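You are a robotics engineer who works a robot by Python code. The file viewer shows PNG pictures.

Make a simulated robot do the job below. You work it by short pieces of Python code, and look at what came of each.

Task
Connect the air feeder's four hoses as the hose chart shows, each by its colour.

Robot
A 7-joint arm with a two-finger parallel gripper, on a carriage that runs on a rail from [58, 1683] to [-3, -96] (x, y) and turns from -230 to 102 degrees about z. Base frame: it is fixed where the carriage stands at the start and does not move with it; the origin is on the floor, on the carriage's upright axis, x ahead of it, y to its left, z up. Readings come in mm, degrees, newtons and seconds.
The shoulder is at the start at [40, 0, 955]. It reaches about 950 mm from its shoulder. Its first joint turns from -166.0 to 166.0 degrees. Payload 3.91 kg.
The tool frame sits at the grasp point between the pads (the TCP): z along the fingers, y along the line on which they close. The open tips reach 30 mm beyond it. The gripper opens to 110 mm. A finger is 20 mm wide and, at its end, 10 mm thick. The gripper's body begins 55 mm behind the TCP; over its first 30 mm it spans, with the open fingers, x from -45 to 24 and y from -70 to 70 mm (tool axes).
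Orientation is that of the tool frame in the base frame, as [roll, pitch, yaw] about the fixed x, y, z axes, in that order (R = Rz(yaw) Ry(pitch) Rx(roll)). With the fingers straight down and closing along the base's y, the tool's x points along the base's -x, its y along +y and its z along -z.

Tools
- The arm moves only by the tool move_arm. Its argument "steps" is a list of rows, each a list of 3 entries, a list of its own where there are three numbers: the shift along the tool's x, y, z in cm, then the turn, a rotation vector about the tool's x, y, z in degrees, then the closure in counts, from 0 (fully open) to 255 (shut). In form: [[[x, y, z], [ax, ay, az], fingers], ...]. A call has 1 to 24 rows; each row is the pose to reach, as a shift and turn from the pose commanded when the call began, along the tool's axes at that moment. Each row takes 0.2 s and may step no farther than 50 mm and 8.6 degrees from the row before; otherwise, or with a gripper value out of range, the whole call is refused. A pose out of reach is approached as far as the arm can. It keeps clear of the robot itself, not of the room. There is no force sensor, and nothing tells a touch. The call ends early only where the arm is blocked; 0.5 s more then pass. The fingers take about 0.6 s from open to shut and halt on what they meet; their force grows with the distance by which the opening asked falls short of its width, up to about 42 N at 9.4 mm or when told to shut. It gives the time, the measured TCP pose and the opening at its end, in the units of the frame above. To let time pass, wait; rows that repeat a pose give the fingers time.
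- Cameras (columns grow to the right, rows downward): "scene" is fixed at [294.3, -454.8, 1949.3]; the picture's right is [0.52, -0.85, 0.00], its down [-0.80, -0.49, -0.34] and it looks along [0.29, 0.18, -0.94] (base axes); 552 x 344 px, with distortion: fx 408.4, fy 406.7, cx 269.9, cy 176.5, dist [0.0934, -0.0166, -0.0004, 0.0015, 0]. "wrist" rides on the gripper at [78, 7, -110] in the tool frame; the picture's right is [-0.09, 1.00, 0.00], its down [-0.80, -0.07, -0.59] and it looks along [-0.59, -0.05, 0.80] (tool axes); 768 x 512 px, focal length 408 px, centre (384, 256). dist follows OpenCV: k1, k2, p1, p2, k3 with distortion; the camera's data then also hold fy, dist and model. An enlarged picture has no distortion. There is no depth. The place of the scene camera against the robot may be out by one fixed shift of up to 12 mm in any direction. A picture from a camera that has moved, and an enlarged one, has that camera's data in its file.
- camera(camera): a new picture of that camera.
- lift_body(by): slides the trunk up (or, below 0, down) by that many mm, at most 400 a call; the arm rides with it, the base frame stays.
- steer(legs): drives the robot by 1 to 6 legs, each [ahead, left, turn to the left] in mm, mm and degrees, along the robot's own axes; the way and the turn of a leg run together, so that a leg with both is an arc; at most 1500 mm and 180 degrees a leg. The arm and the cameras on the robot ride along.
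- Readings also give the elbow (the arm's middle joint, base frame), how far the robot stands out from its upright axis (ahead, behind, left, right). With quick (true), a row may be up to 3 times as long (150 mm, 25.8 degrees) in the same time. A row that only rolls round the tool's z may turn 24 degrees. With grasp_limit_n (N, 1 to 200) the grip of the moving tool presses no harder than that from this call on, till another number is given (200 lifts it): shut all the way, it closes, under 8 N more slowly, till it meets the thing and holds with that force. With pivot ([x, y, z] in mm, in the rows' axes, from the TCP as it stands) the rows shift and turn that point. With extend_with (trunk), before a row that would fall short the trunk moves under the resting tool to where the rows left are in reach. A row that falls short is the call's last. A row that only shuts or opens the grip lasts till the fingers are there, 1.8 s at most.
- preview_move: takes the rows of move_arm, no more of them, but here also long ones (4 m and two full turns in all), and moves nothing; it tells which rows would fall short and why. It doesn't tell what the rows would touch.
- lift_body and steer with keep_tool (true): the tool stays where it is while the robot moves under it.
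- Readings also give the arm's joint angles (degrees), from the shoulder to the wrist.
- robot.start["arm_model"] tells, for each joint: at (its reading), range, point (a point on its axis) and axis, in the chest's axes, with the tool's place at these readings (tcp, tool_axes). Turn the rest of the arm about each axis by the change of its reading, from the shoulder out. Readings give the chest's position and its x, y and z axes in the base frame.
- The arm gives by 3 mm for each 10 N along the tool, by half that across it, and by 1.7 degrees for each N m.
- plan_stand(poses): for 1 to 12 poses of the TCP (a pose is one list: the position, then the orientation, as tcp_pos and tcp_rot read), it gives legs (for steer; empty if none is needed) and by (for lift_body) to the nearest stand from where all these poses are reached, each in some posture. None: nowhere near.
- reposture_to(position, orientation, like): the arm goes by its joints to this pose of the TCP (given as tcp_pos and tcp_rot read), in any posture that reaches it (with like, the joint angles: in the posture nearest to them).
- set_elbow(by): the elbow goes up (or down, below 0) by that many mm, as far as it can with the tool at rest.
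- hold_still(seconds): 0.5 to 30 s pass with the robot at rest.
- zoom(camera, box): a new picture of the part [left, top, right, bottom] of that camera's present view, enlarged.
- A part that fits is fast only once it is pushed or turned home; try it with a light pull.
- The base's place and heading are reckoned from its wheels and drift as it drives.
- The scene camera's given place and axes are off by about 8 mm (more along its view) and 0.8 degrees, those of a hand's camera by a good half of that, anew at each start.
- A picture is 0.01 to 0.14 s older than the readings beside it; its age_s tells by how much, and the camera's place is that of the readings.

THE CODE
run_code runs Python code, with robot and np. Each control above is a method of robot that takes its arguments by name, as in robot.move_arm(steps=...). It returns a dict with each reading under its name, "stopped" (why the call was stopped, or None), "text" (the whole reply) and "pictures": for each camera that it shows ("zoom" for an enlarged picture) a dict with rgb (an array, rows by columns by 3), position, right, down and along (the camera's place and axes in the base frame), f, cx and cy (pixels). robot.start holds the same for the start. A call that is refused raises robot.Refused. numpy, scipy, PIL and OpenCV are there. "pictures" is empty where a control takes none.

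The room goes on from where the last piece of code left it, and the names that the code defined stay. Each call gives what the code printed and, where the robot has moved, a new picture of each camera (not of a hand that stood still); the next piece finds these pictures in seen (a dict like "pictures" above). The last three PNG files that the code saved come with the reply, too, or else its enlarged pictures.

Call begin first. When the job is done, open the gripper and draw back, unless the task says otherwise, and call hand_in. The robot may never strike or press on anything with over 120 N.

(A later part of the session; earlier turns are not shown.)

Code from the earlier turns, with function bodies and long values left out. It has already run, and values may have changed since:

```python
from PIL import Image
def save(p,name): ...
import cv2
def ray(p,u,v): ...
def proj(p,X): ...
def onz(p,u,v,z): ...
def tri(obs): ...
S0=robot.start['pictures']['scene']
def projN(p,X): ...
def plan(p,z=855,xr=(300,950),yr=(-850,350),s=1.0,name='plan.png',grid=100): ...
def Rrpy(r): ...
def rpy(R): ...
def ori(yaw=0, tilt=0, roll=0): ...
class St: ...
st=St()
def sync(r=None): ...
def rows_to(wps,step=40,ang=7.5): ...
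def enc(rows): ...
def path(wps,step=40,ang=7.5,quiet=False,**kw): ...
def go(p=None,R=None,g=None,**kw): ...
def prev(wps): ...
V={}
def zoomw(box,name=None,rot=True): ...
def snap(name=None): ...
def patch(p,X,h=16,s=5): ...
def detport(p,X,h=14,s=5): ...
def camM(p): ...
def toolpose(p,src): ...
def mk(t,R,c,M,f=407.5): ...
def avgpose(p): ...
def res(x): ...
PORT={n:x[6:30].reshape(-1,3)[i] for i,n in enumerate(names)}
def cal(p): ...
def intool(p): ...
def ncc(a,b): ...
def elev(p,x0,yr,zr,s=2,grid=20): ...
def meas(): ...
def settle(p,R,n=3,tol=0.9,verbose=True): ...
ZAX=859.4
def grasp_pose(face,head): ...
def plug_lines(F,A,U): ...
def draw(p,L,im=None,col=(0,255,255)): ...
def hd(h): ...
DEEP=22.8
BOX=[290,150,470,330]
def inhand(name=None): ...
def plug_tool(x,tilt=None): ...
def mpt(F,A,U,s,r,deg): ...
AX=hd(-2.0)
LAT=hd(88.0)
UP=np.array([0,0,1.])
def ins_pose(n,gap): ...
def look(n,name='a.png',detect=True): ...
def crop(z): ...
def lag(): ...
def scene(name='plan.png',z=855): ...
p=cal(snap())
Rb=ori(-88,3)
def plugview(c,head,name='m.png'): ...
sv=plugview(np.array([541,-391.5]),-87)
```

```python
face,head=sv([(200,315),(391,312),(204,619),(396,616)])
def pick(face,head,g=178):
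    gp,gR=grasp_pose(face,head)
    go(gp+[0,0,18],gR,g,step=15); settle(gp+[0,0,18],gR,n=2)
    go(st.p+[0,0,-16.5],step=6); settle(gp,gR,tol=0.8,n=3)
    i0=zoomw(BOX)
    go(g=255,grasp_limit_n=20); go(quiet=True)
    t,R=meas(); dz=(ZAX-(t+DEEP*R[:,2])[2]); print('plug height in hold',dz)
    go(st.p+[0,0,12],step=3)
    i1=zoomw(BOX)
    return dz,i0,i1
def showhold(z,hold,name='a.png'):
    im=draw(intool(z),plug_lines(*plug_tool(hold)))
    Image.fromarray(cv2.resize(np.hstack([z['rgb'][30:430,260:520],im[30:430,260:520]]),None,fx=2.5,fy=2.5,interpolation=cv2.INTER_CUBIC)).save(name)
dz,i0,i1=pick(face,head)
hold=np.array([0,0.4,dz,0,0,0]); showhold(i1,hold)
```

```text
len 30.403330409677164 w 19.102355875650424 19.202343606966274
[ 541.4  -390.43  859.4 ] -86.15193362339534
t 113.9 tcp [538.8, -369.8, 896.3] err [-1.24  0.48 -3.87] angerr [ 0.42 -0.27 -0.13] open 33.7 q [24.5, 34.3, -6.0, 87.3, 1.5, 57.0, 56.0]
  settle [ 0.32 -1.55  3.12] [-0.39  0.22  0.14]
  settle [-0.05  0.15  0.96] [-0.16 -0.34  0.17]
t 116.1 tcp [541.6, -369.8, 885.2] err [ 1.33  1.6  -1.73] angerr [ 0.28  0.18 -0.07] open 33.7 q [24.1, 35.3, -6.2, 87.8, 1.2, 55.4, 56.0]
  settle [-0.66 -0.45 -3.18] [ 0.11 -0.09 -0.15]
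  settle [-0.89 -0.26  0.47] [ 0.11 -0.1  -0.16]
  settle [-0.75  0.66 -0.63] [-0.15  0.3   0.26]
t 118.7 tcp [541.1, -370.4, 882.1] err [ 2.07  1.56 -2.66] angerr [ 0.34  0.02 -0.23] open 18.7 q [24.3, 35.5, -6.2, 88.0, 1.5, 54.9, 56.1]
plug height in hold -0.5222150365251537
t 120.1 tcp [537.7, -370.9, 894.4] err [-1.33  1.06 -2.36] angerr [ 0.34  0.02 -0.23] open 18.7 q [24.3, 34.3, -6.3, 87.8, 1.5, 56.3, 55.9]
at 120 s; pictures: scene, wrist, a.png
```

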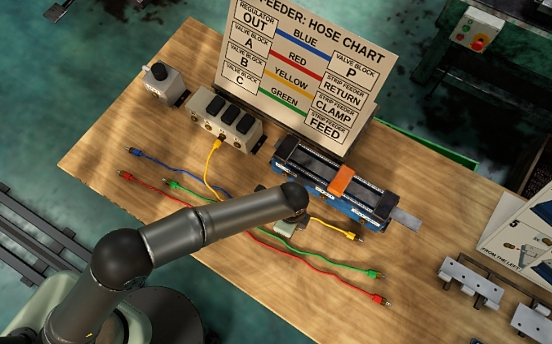

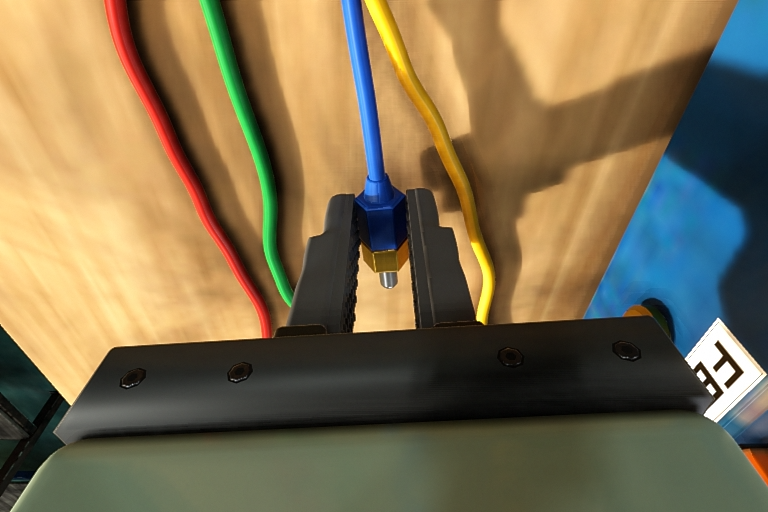

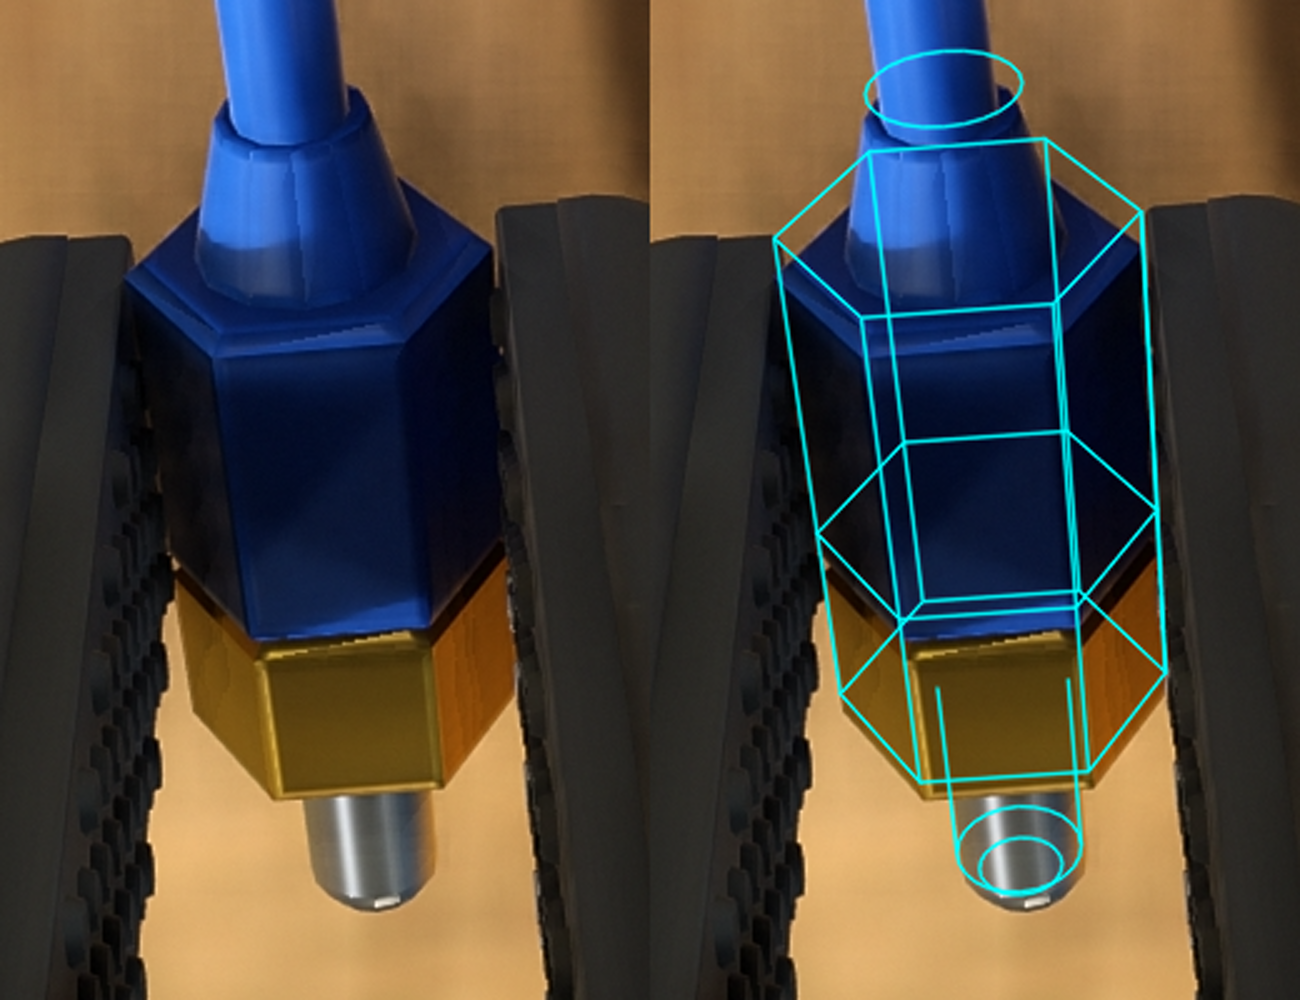

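```python
hold=np.array([1.2,0.5,-0.3,0,0,0])
path([([500,-360,910],ori(-65,3)),([465,-310,925],ori(-40,3)),([460,-230,945],ori(-15,3))],step=14,ang=5)
save(snap(),'a.png'); scene('b.png')
path([([470,-120,970],ori(-2,3))],step=14,ang=5)
```

```text
t 124.2 tcp [460.7, -227.9, 942.7] err [ 0.7  2.1 -2.3] angerr [ 0.19 -0.05  0.11] open 18.7 q [28.0, 13.1, 10.6, 112.7, -2.6, 51.5, -1.5]
t 126.6 tcp [472.2, -118.3, 971.1] err [2.2 1.7 1.1] angerr [ 0.1   0.1  -0.19] open 18.7 q [19.4, 9.8, 16.6, 112.4, -3.2, 55.3, 0.7]
at 127 s; pictures: scene, wrist, a.png, b.png
```

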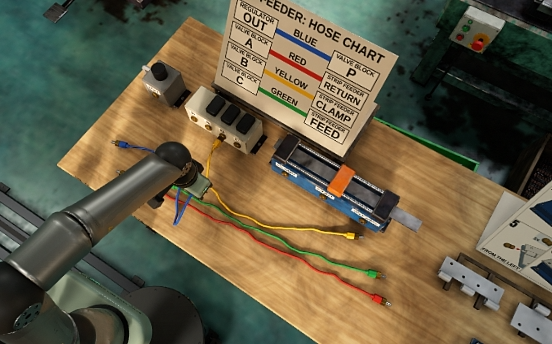

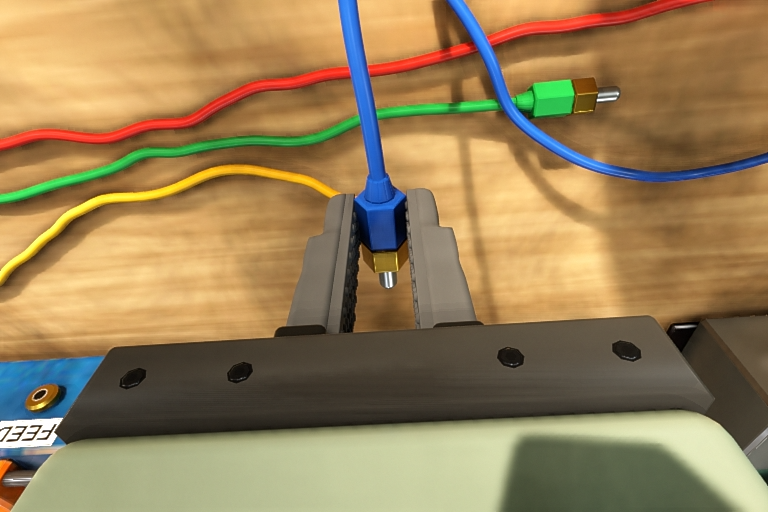

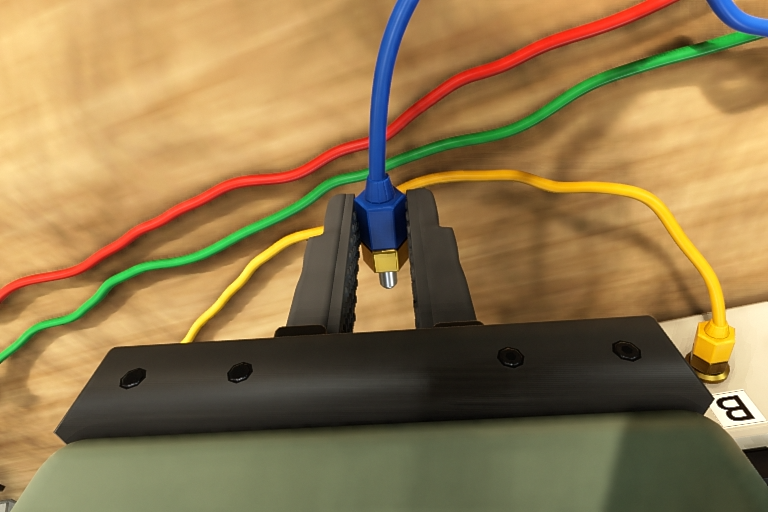

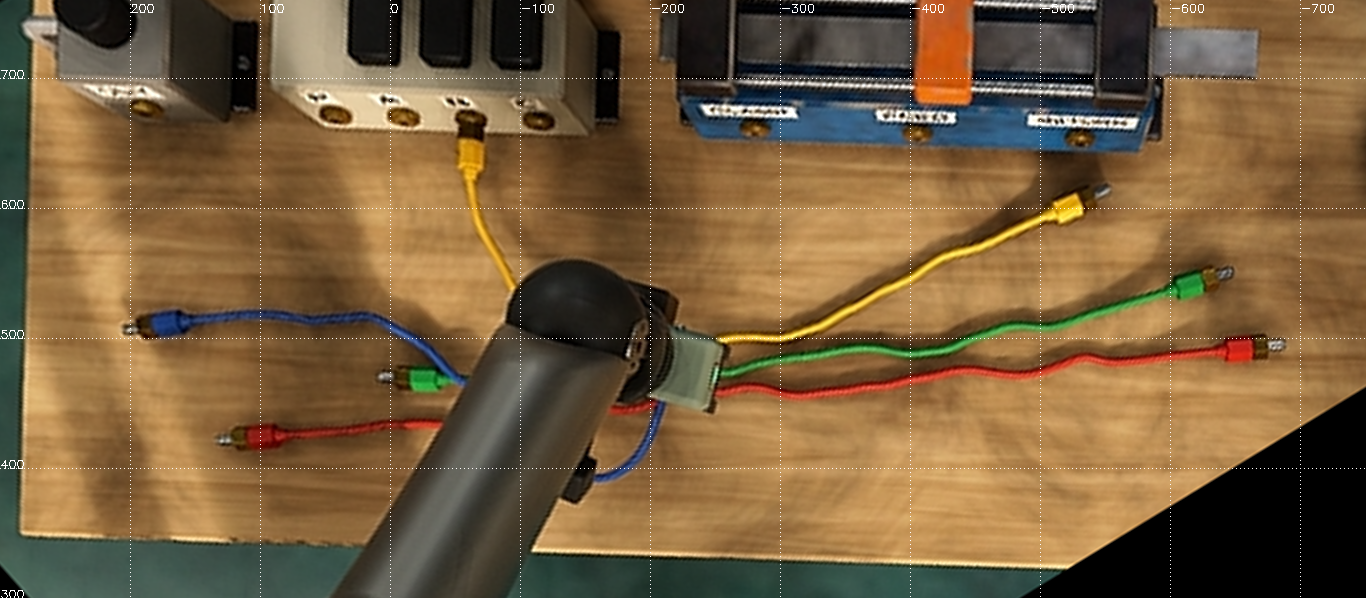

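```python
a=scene(None)
path([([545,-90,990],ori(-2,3))],step=14,ang=5)
b=scene(None)
Image.fromarray(np.vstack([a[:,:800],b[:,:800]])).save('m.png')
```

```text
t 128.1 tcp [546.3, -91.6, 989.3] err [ 1.3 -1.6 -0.7] angerr [ 0.39 -0.21 -0.18] open 18.7 q [14.3, 19.1, 17.1, 96.9, -6.1, 61.8, 6.5]
at 128 s; pictures: scene, wrist, m.png
```

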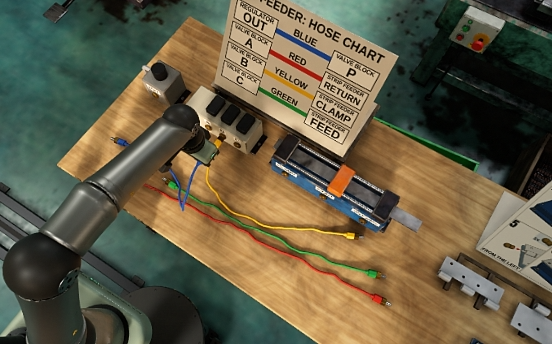

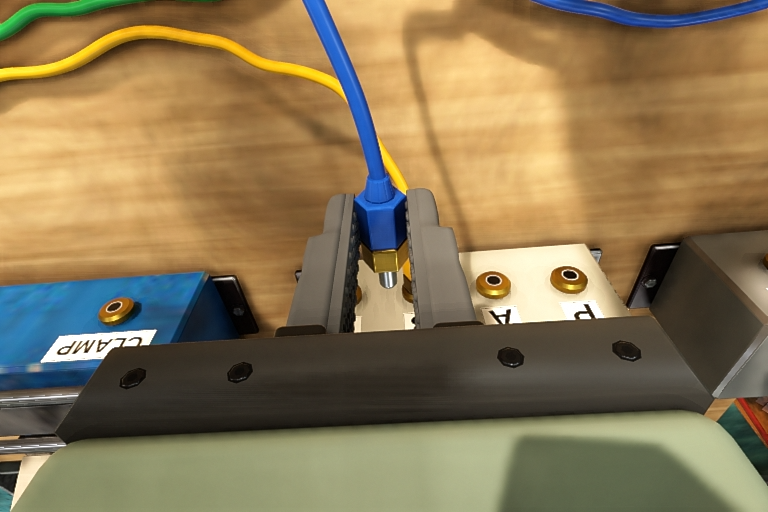

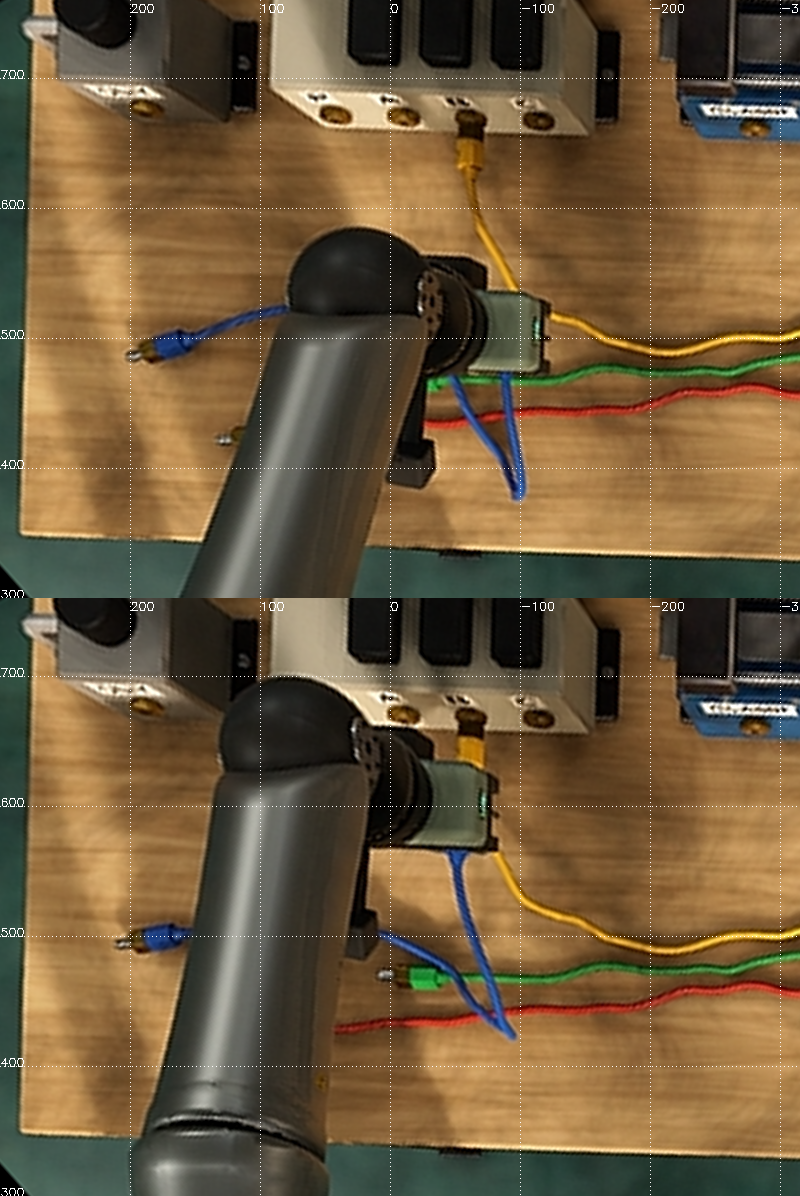

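```python
path([([580,-40,975],ori(-2,3))],step=10,ang=5)
a=scene(None)
path([([585,24,935],ori(-2,3))],step=10,ang=5)
b=scene(None)
Image.fromarray(np.vstack([a[:,:800],b[:,:800]])).save('m.png')
showhold(zoomw(BOX),hold)
```

```text
t 129.8 tcp [581.7, -40.3, 975.0] err [ 1.7 -0.3  0. ] angerr [ 0.3  -0.01 -0.18] open 18.7 q [9.7, 25.5, 19.8, 90.1, -9.7, 62.9, 14.3]
t 131.8 tcp [587.6, 24.1, 935.1] err [2.6 0.1 0.1] angerr [ 0.19 -0.21 -0.09] open 18.7 q [2.4, 29.8, 19.5, 90.2, -11.8, 58.8, 22.4]
at 132 s; pictures: scene, wrist, m.png, a.png
```

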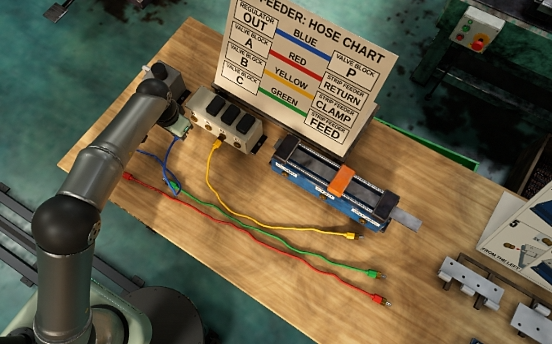

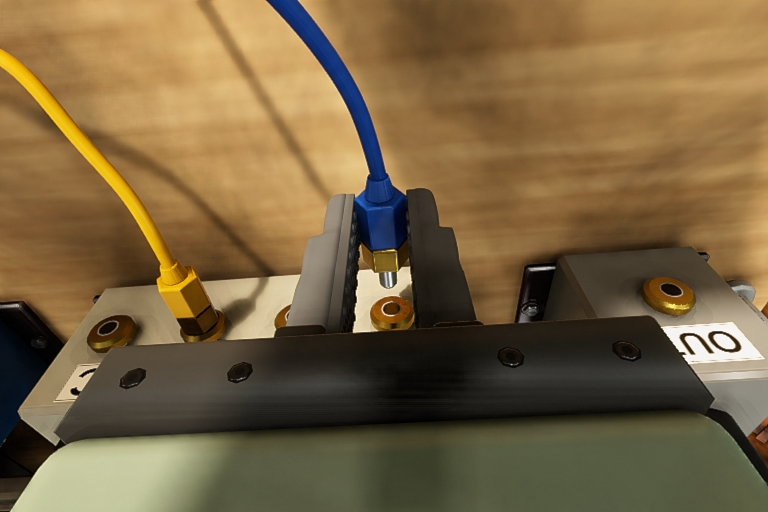

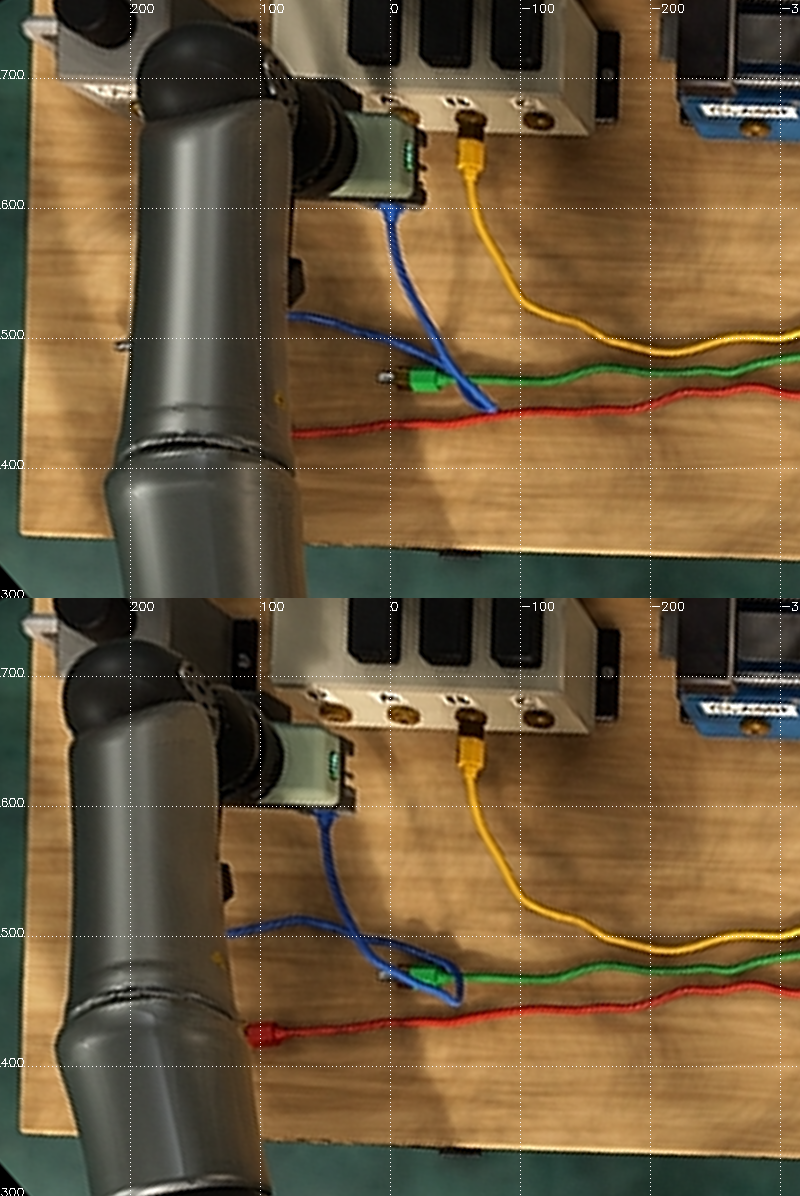

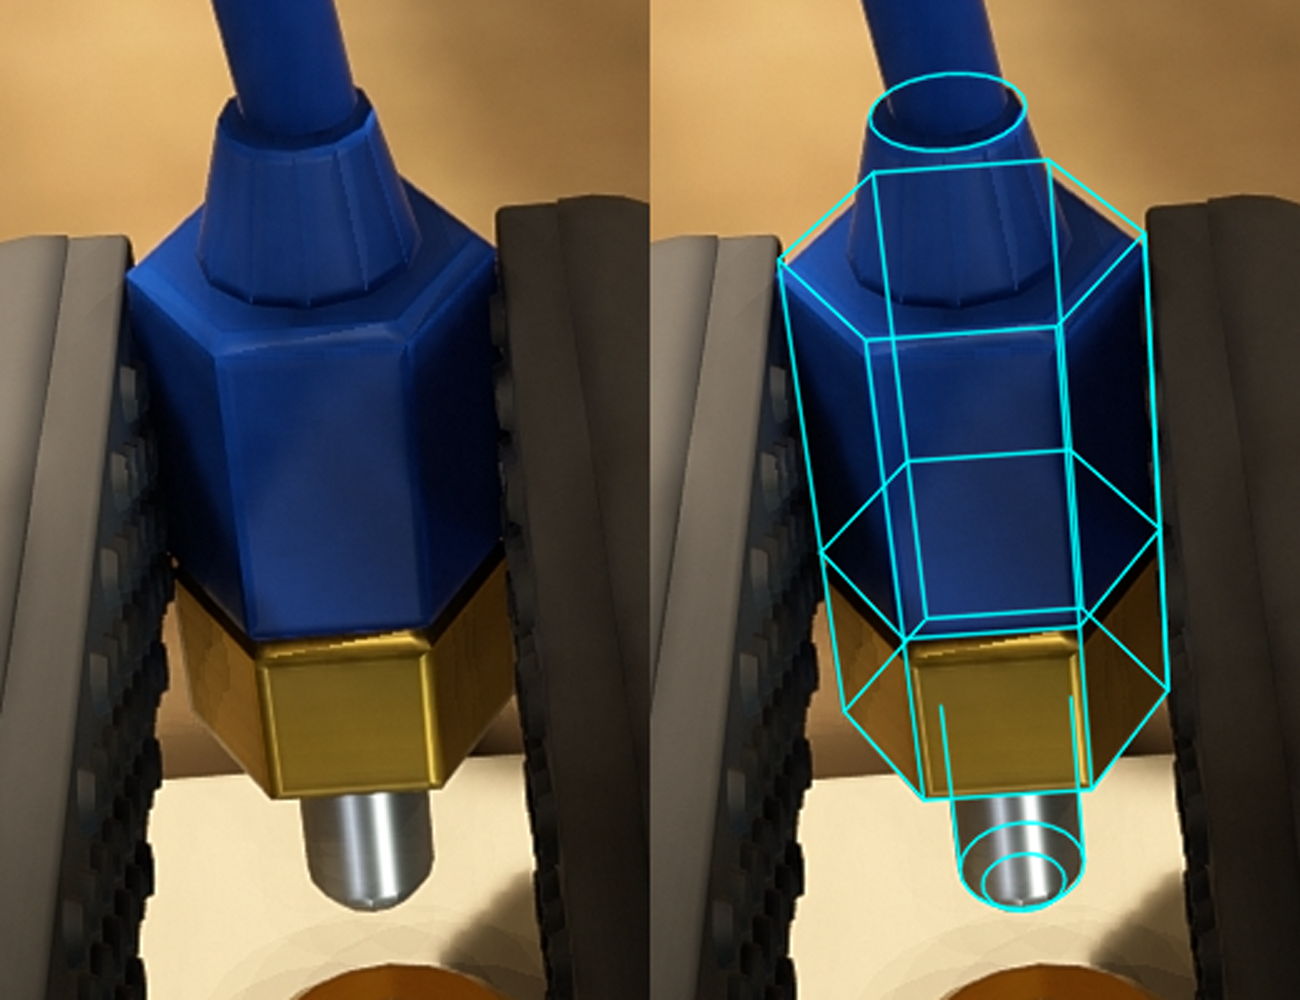

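```python
def approach(n):
    p,R=ins_pose(n,32); go(p,R,step=8); settle(p,R,tol=0.8,n=2)
    go(st.p+8*AX,step=3); return look(n)
approach('P');
```

```text
t 132.6 tcp [599.3, 23.8, 922.6] err [ 1.85  0.19 -1.01] angerr [ 0.3  -0.11 -0.08] open 18.7 q [2.0, 32.2, 19.0, 88.2, -12.4, 58.5, 22.2]
  settle [-1.88 -0.85  0.24] [-0.35  0.12  0.19]
  settle [-0.34 -0.22 -0.23] [-0.1  -0.35  0.16]
t 134.3 tcp [605.2, 23.1, 923.3] err [ 1.26  0.45 -0.5 ] angerr [ 0.36  0.31 -0.23] open 18.7 q [1.7, 33.3, 18.8, 86.2, -12.6, 60.0, 22.0]
by pose: gap 24.5 lat -0.39 up -0.22 yaw -0.1 pitch -0.3 | by sight (0.50): lat -0.39 up 0.38
at 134 s; pictures: scene, wrist, a.png
```

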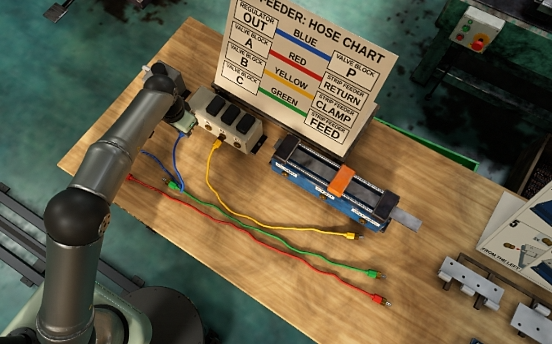

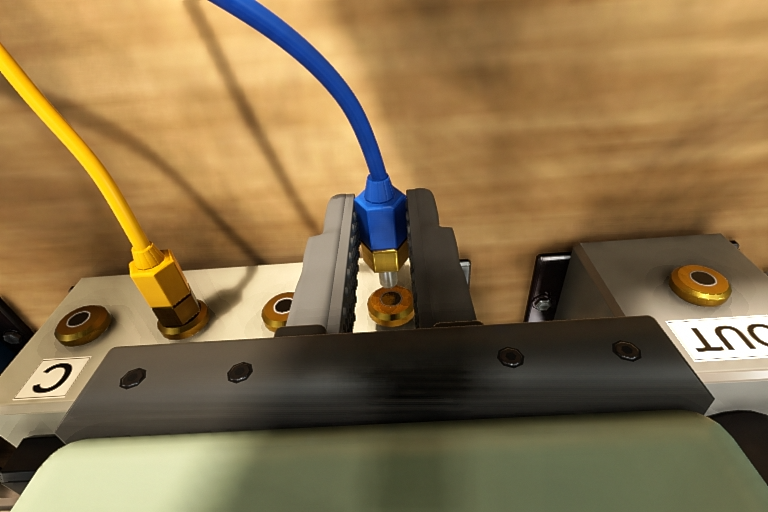

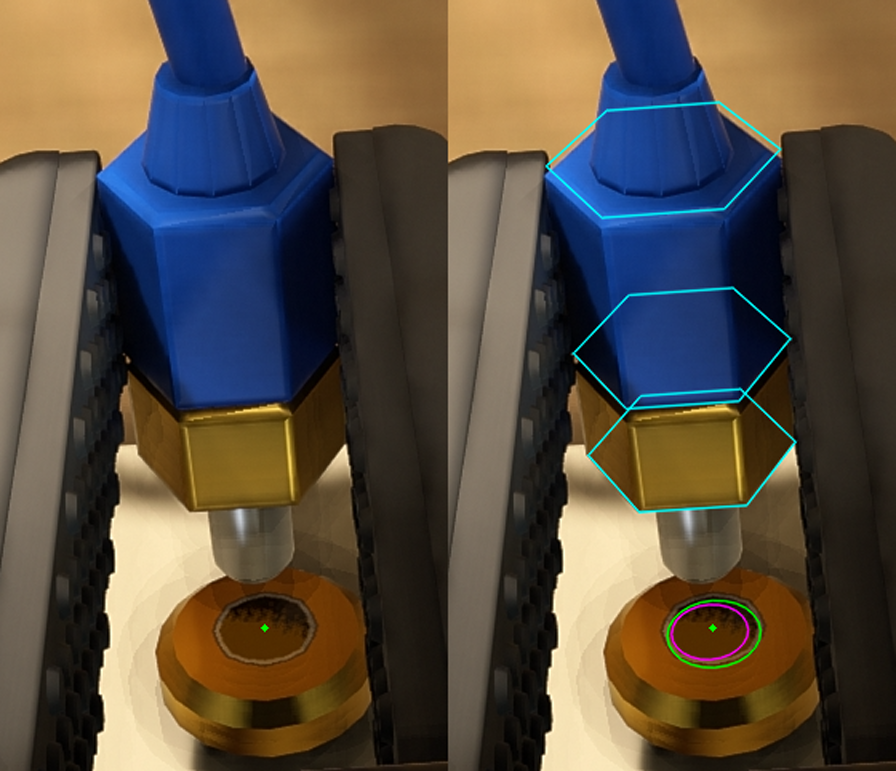

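```python
def state(n):
    t,R=meas(); F,A,U=plug_tool(hold); Fw=t+R@F; d=Fw-PORT[n]
    return -(d@AX),d@LAT,d[2],(st.p-t)@AX
def insert(n,maxlag=6.5):
    ims=[];firm=False;ok=False
    for i in range(16):
        gap,la,up,lg=state(n); print(f'  gap {gap:.1f} lat {la:.1f} up {up:.1f} lag {lg:.1f} open {st.last["opening"]}')
        if 11<gap<18 and len(ims)<2: ims.append(crop(zoomw(BOX)))
        if gap>10.5 and lg>3.5: print('blocked early'); break
        if lg>=maxlag or gap<-2.5: ok=gap<1.5; break
        kw={}
        if gap<10 and not firm: kw=dict(grasp_limit_n=32); firm=True
        d=4 if gap>19 else (3 if gap>4 else min(2,max(1,maxlag+0.3-lg)))
        go(st.p+d*AX,step=2,quiet=True,**kw)
    ims.append(crop(zoomw(BOX)))
    if ok:
        go(st.p-(lg+3)*AX,step=2,quiet=True); print('pull',np.array(state(n))); ims.append(crop(zoomw(BOX)))
        go(st.p+6.5*AX,step=2,quiet=True); go(st.p-2.5*AX,step=2,quiet=True); print('rest',np.array(state(n))); ims.append(crop(zoomw(BOX)))
    Image.fromarray(cv2.resize(np.hstack(ims),None,fx=1.1,fy=1.1,interpolation=cv2.INTER_CUBIC)).save('m.png')
    return ok
print(insert('P'))
```

```text
gap 24.5 lat -0.4 up -0.1 lag -1.2 open 18.7
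  gap 19.8 lat 0.9 up -0.0 lag -1.8 open 18.7
  gap 16.0 lat 1.3 up -0.6 lag -1.6 open 18.7
  gap 14.2 lat -0.2 up -0.6 lag -0.4 open 18.7
  gap 10.4 lat 0.3 up -0.3 lag -1.2 open 18.7
  gap 9.5 lat 0.7 up -0.2 lag 0.8 open 18.7
  gap 6.6 lat 0.6 up -0.1 lag 1.0 open 18.5
  gap 5.9 lat -0.4 up -0.4 lag 3.2 open 18.5
  gap 5.0 lat -0.2 up -0.2 lag 5.1 open 18.5
  gap 0.4 lat 0.1 up -0.2 lag 3.5 open 18.5
  gap 0.3 lat 0.1 up -0.2 lag 5.5 open 18.5
  gap 0.3 lat 0.6 up 0.0 lag 6.7 open 18.5
pull [ 0.02  0.1   0.46 -2.73]
rest [-0.6   0.29  0.1   0.37]
True
at 144 s; pictures: scene, wrist, m.png
```

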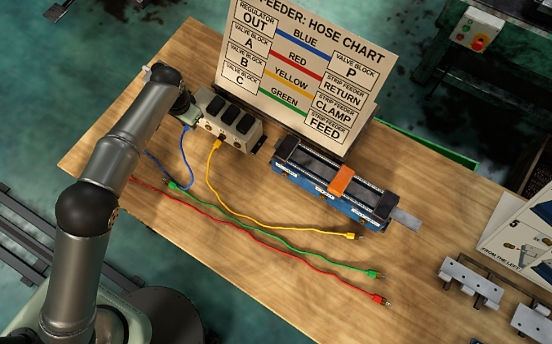

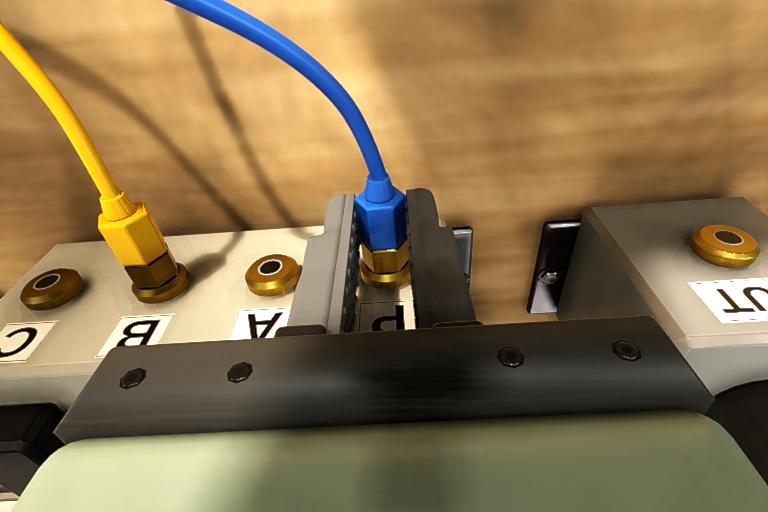

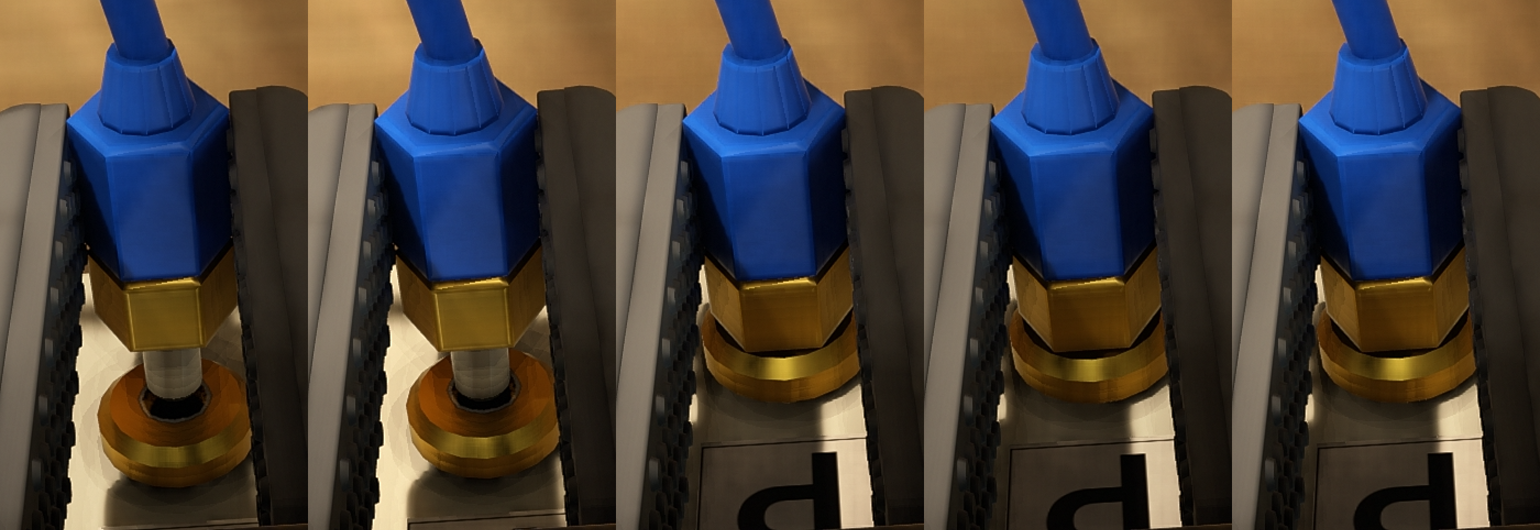

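```python
def release():
    go(g=182,quiet=True); go(st.p+[0,0,50],step=12,quiet=True); go(st.p+[-40,0,20],step=20)
release()
path([([510,120,1030],ori(45,3)),([500,190,1000],ori(90,3))],step=25)
p=cal(snap()); plan(p,z=857,xr=(400,600),yr=(80,280),s=4,name='a.png',grid=20);
```

```text
t 147.3 tcp [591.8, 22.4, 992.1] err [ 1.22  0.68 -1.7 ] angerr [ 0.44 -0.09 -0.22] open 31.5 q [2.1, 27.4, 19.1, 84.1, -10.2, 67.2, 20.4]
t 150.6 tcp [502.0, 190.9, 999.5] err [ 2.   0.9 -0.5] angerr [ 0.3  -0.1  -0.21] open 31.5 q [-0.1, 28.3, 41.9, 88.1, -17.3, 68.7, -45.8]
at 151 s; pictures: scene, wrist, a.png
```

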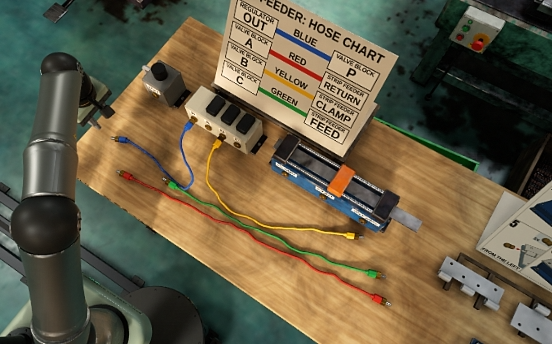

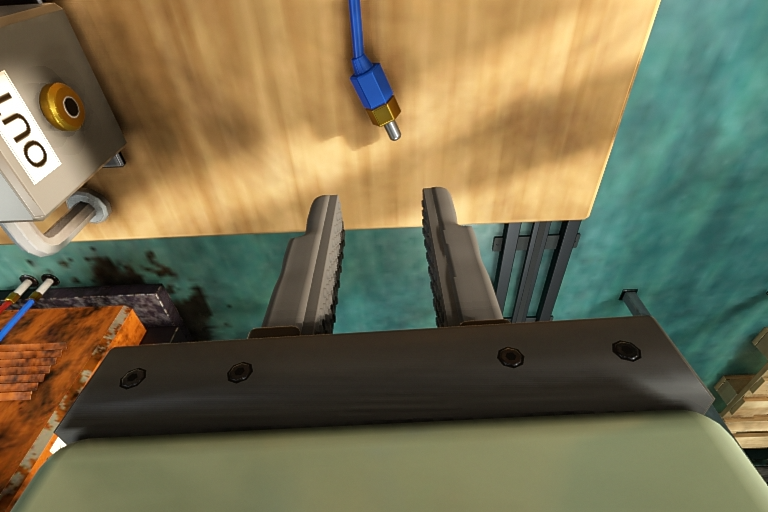

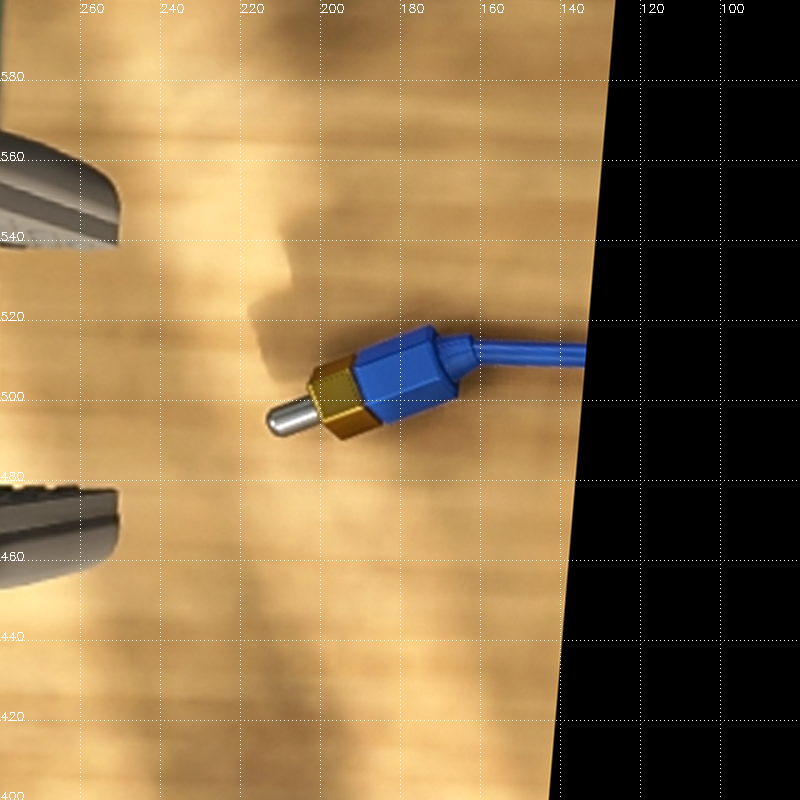

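```python
def hover(face,head,h=38):
    gp,gR=grasp_pose(face,head); go(gp+[0,0,h],gR,178,step=20); return plugview(np.array(face,float),head)
sv=hover((499.5,196),112)
```

```text
t 152.0 tcp [507.8, 177.5, 920.7] err [0.74 0.22 0.53] angerr [ 0.13 -0.06 -0.31] open 33.5 q [2.7, 34.7, 43.9, 93.7, -23.3, 61.0, -64.8]
at 152 s; pictures: scene, wrist, m.png
```

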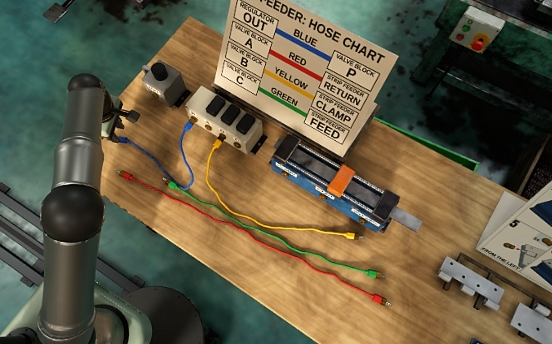

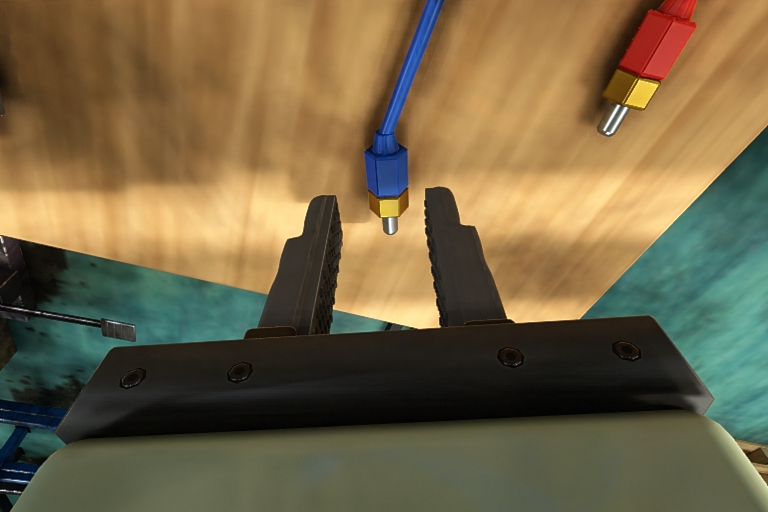

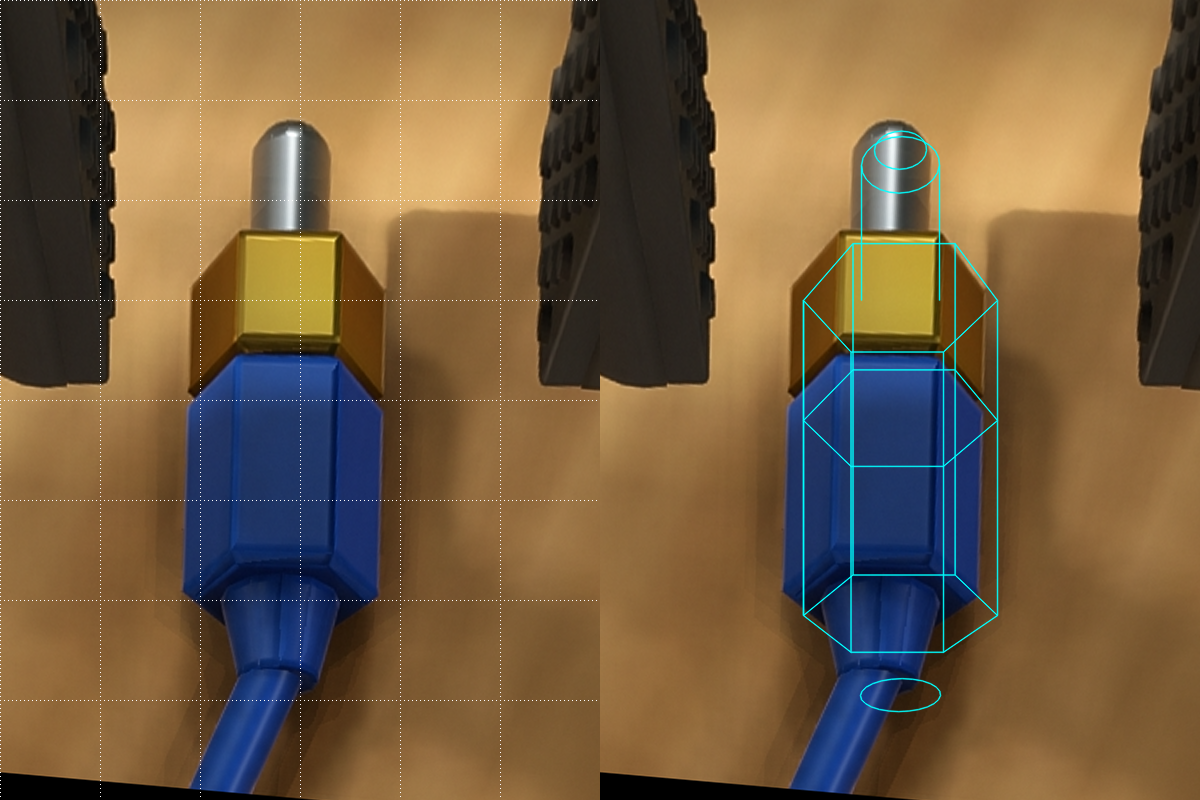

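```python
face,head=sv([(192,288),(385,290),(183,590),(378,594)])
dz,i0,i1=pick(face,head)
hold=np.array([0.4,0.4,dz,0,0,0]); showhold(i1,hold)
ZS=dict(position=S0['position'],right=S0['right'],down=S0['down'],along=S0['along'],f=1236.9,cx=470.6,cy=381.2)
for z in (950,960,970,980,990):
    X=onz(ZS,139,54,z); print(X,proj(cal(V['a']),X),proj(cal(V['v4']),X))
Image.fromarray(cv2.resize(V['a']['rgb'][200:330,600:760],None,fx=4,fy=4,interpolation=cv2.INTER_CUBIC)).save('b.png')
```

```text
len 30.310559216220316 w 19.30103624161146 19.50410213262842
[497.9  196.91 859.4 ] 110.48759151258687
t 152.8 tcp [505.9, 180.7, 901.8] err [0.93 2.7  1.63] angerr [ 0.25  0.2  -0.08] open 33.5 q [1.8, 35.8, 42.7, 95.1, -24.0, 58.5, -62.7]
  settle [-0.93 -3.04 -1.58] [-0.16 -0.18  0.11]
  settle [-1.36  1.14  0.47] [-0.2  -0.06  0.07]
t 154.7 tcp [505.8, 178.4, 881.8] err [ 2.66  1.92 -0.98] angerr [ 0.25  0.17 -0.22] open 33.5 q [1.5, 36.9, 41.9, 96.4, -24.9, 56.3, -62.3]
  settle [-0.25 -0.72 -0.84] [-0.09 -0.05  0.08]
  settle [ 0.62  1.31 -1.63] [-0.26 -0.    0.06]
  settle [-0.51 -1.02  0.99] [0.23 0.2  0.1 ]
t 157.9 tcp [505.3, 177.1, 882.4] err [2.28 0.97 0.81] angerr [ 0.24  0.03 -0.09] open 18.5 q [1.6, 36.9, 41.7, 96.7, -25.2, 55.9, -62.5]
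plug height in hold -0.16710187006515298
t 159.3 tcp [505.0, 177.7, 893.6] err [1.98 1.57 0.01] angerr [ 0.24  0.03 -0.09] open 18.5 q [1.8, 35.9, 42.3, 96.2, -24.4, 57.2, -62.8]
[721.43 175.   950.  ] [671.18 266.35] [701.86 321.52]
[717.15 168.7  960.  ] [670.72 275.21] [703.47 330.38]
[712.88 162.39 970.  ] [670.25 284.52] [705.18 339.85]
[708.6  156.09 980.  ] [669.75 294.3 ] [707.02 349.99]
[704.33 149.79 990.  ] [669.22 304.59] [709.   360.88]
at 159 s; pictures: scene, wrist, a.png, b.png
```

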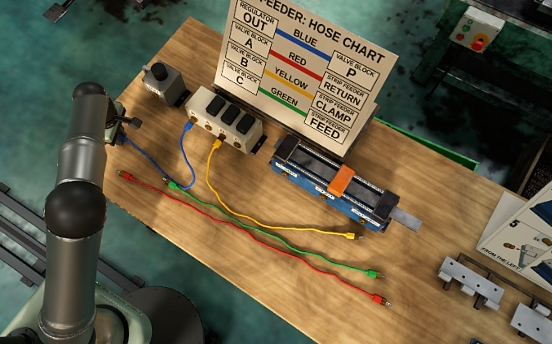

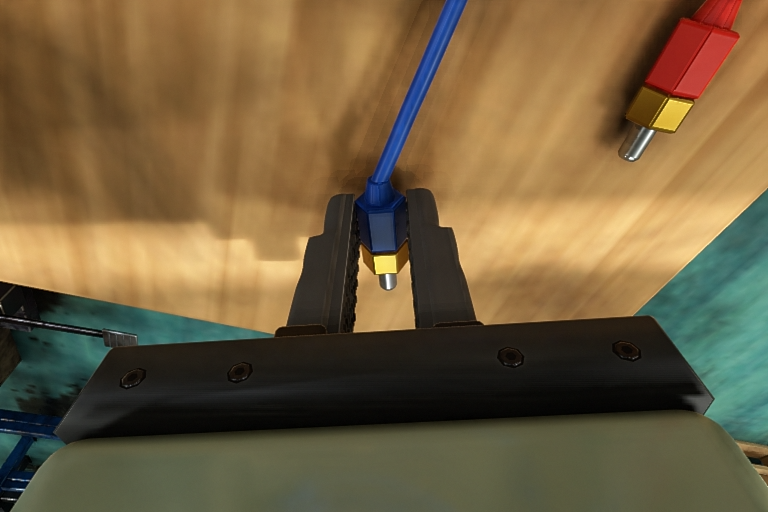

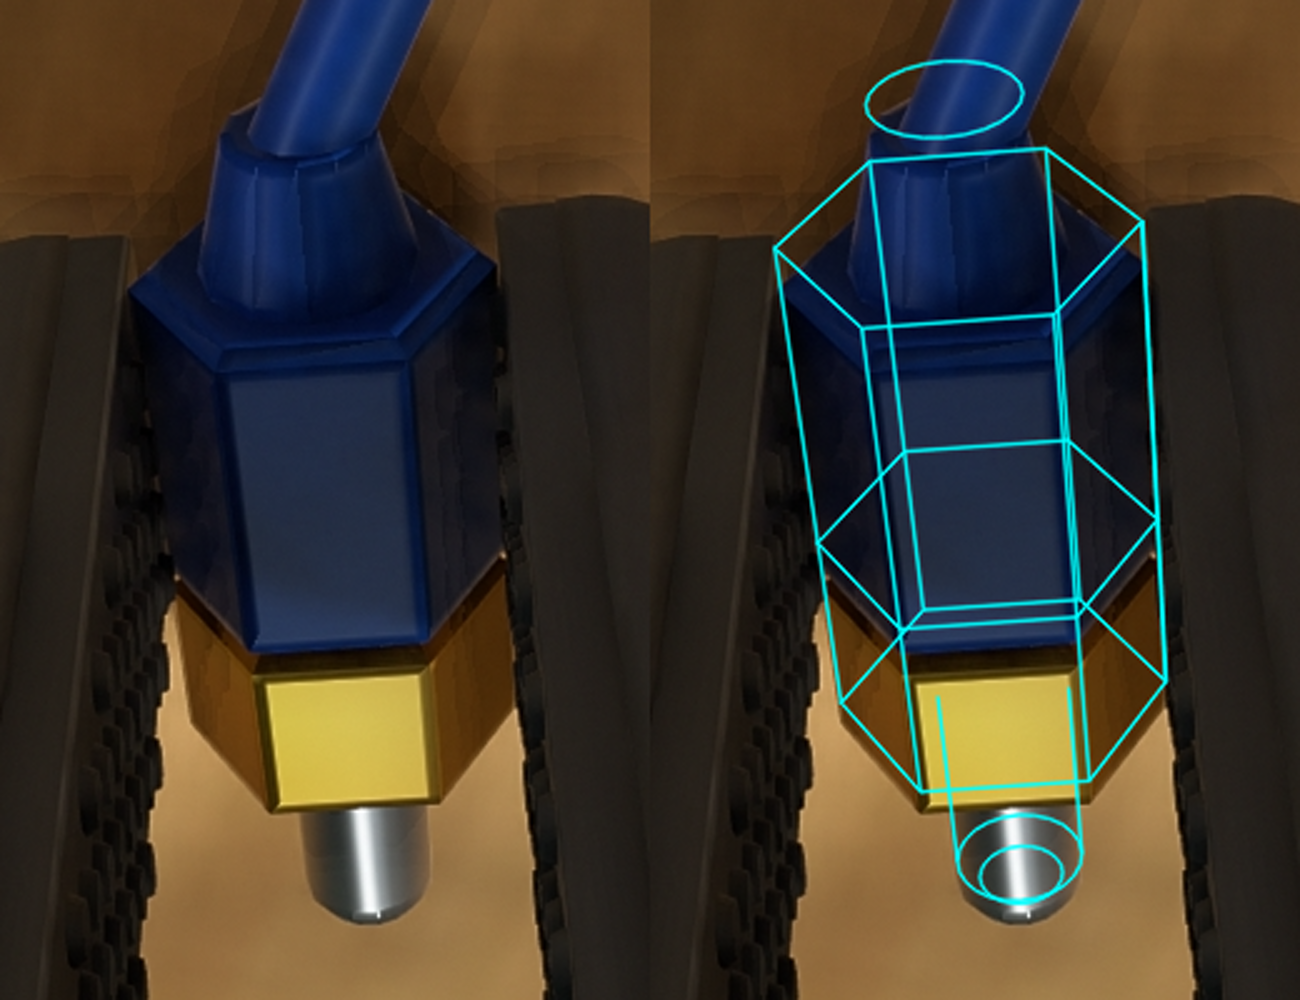

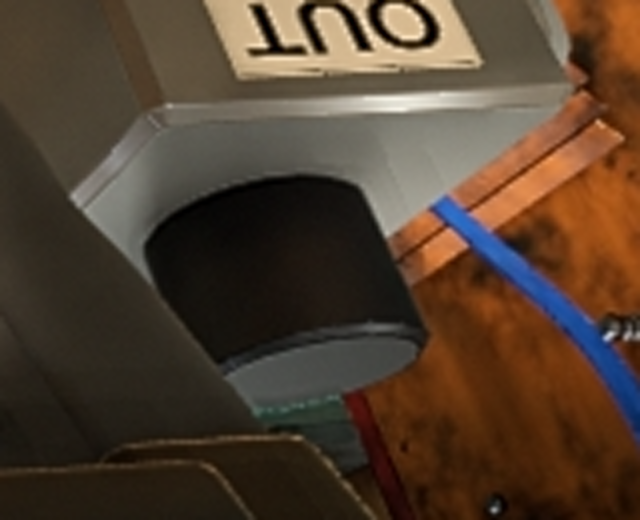

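```python
hold=np.array([1.7,0.4,-0.1,0,0,0])
path([([495,195,930],ori(95,3)),([505,215,945],ori(50,3)),([545,195,940],ori(10,3)),([590,165,930],ori(-2,3))],step=12,ang=5)
scene('b.png'); showhold(zoomw(BOX),hold,'c.png')
approach('OUT');
```

```text
t 165.7 tcp [590.8, 167.4, 927.6] err [ 0.8  2.4 -2.4] angerr [0.31 0.19 0.12] open 18.5 q [-15.2, 37.1, 15.4, 78.3, -11.5, 63.4, 34.2]
t 166.4 tcp [604.4, 165.6, 922.5] err [ 2.46  1.93 -0.7 ] angerr [0.31 0.19 0.12] open 18.5 q [-15.0, 39.2, 15.1, 75.6, -11.8, 63.9, 33.4]
  settle [-2.08 -1.94  0.75] [-0.34 -0.16 -0.06]
  settle [0.1  0.31 0.1 ] [ 0.11  0.18 -0.  ]
t 167.8 tcp [610.0, 163.4, 924.4] err [1.73 1.56 0.6 ] angerr [0.14 0.01 0.14] open 18.5 q [-15.2, 39.8, 14.8, 74.2, -12.1, 64.7, 33.2]
by pose: gap 24.2 lat 0.63 up 0.80 yaw 0.0 pitch 0.1 | by sight (0.61): lat 0.03 up 0.22
at 168 s; pictures: scene, wrist, b.png, c.png, a.png
```

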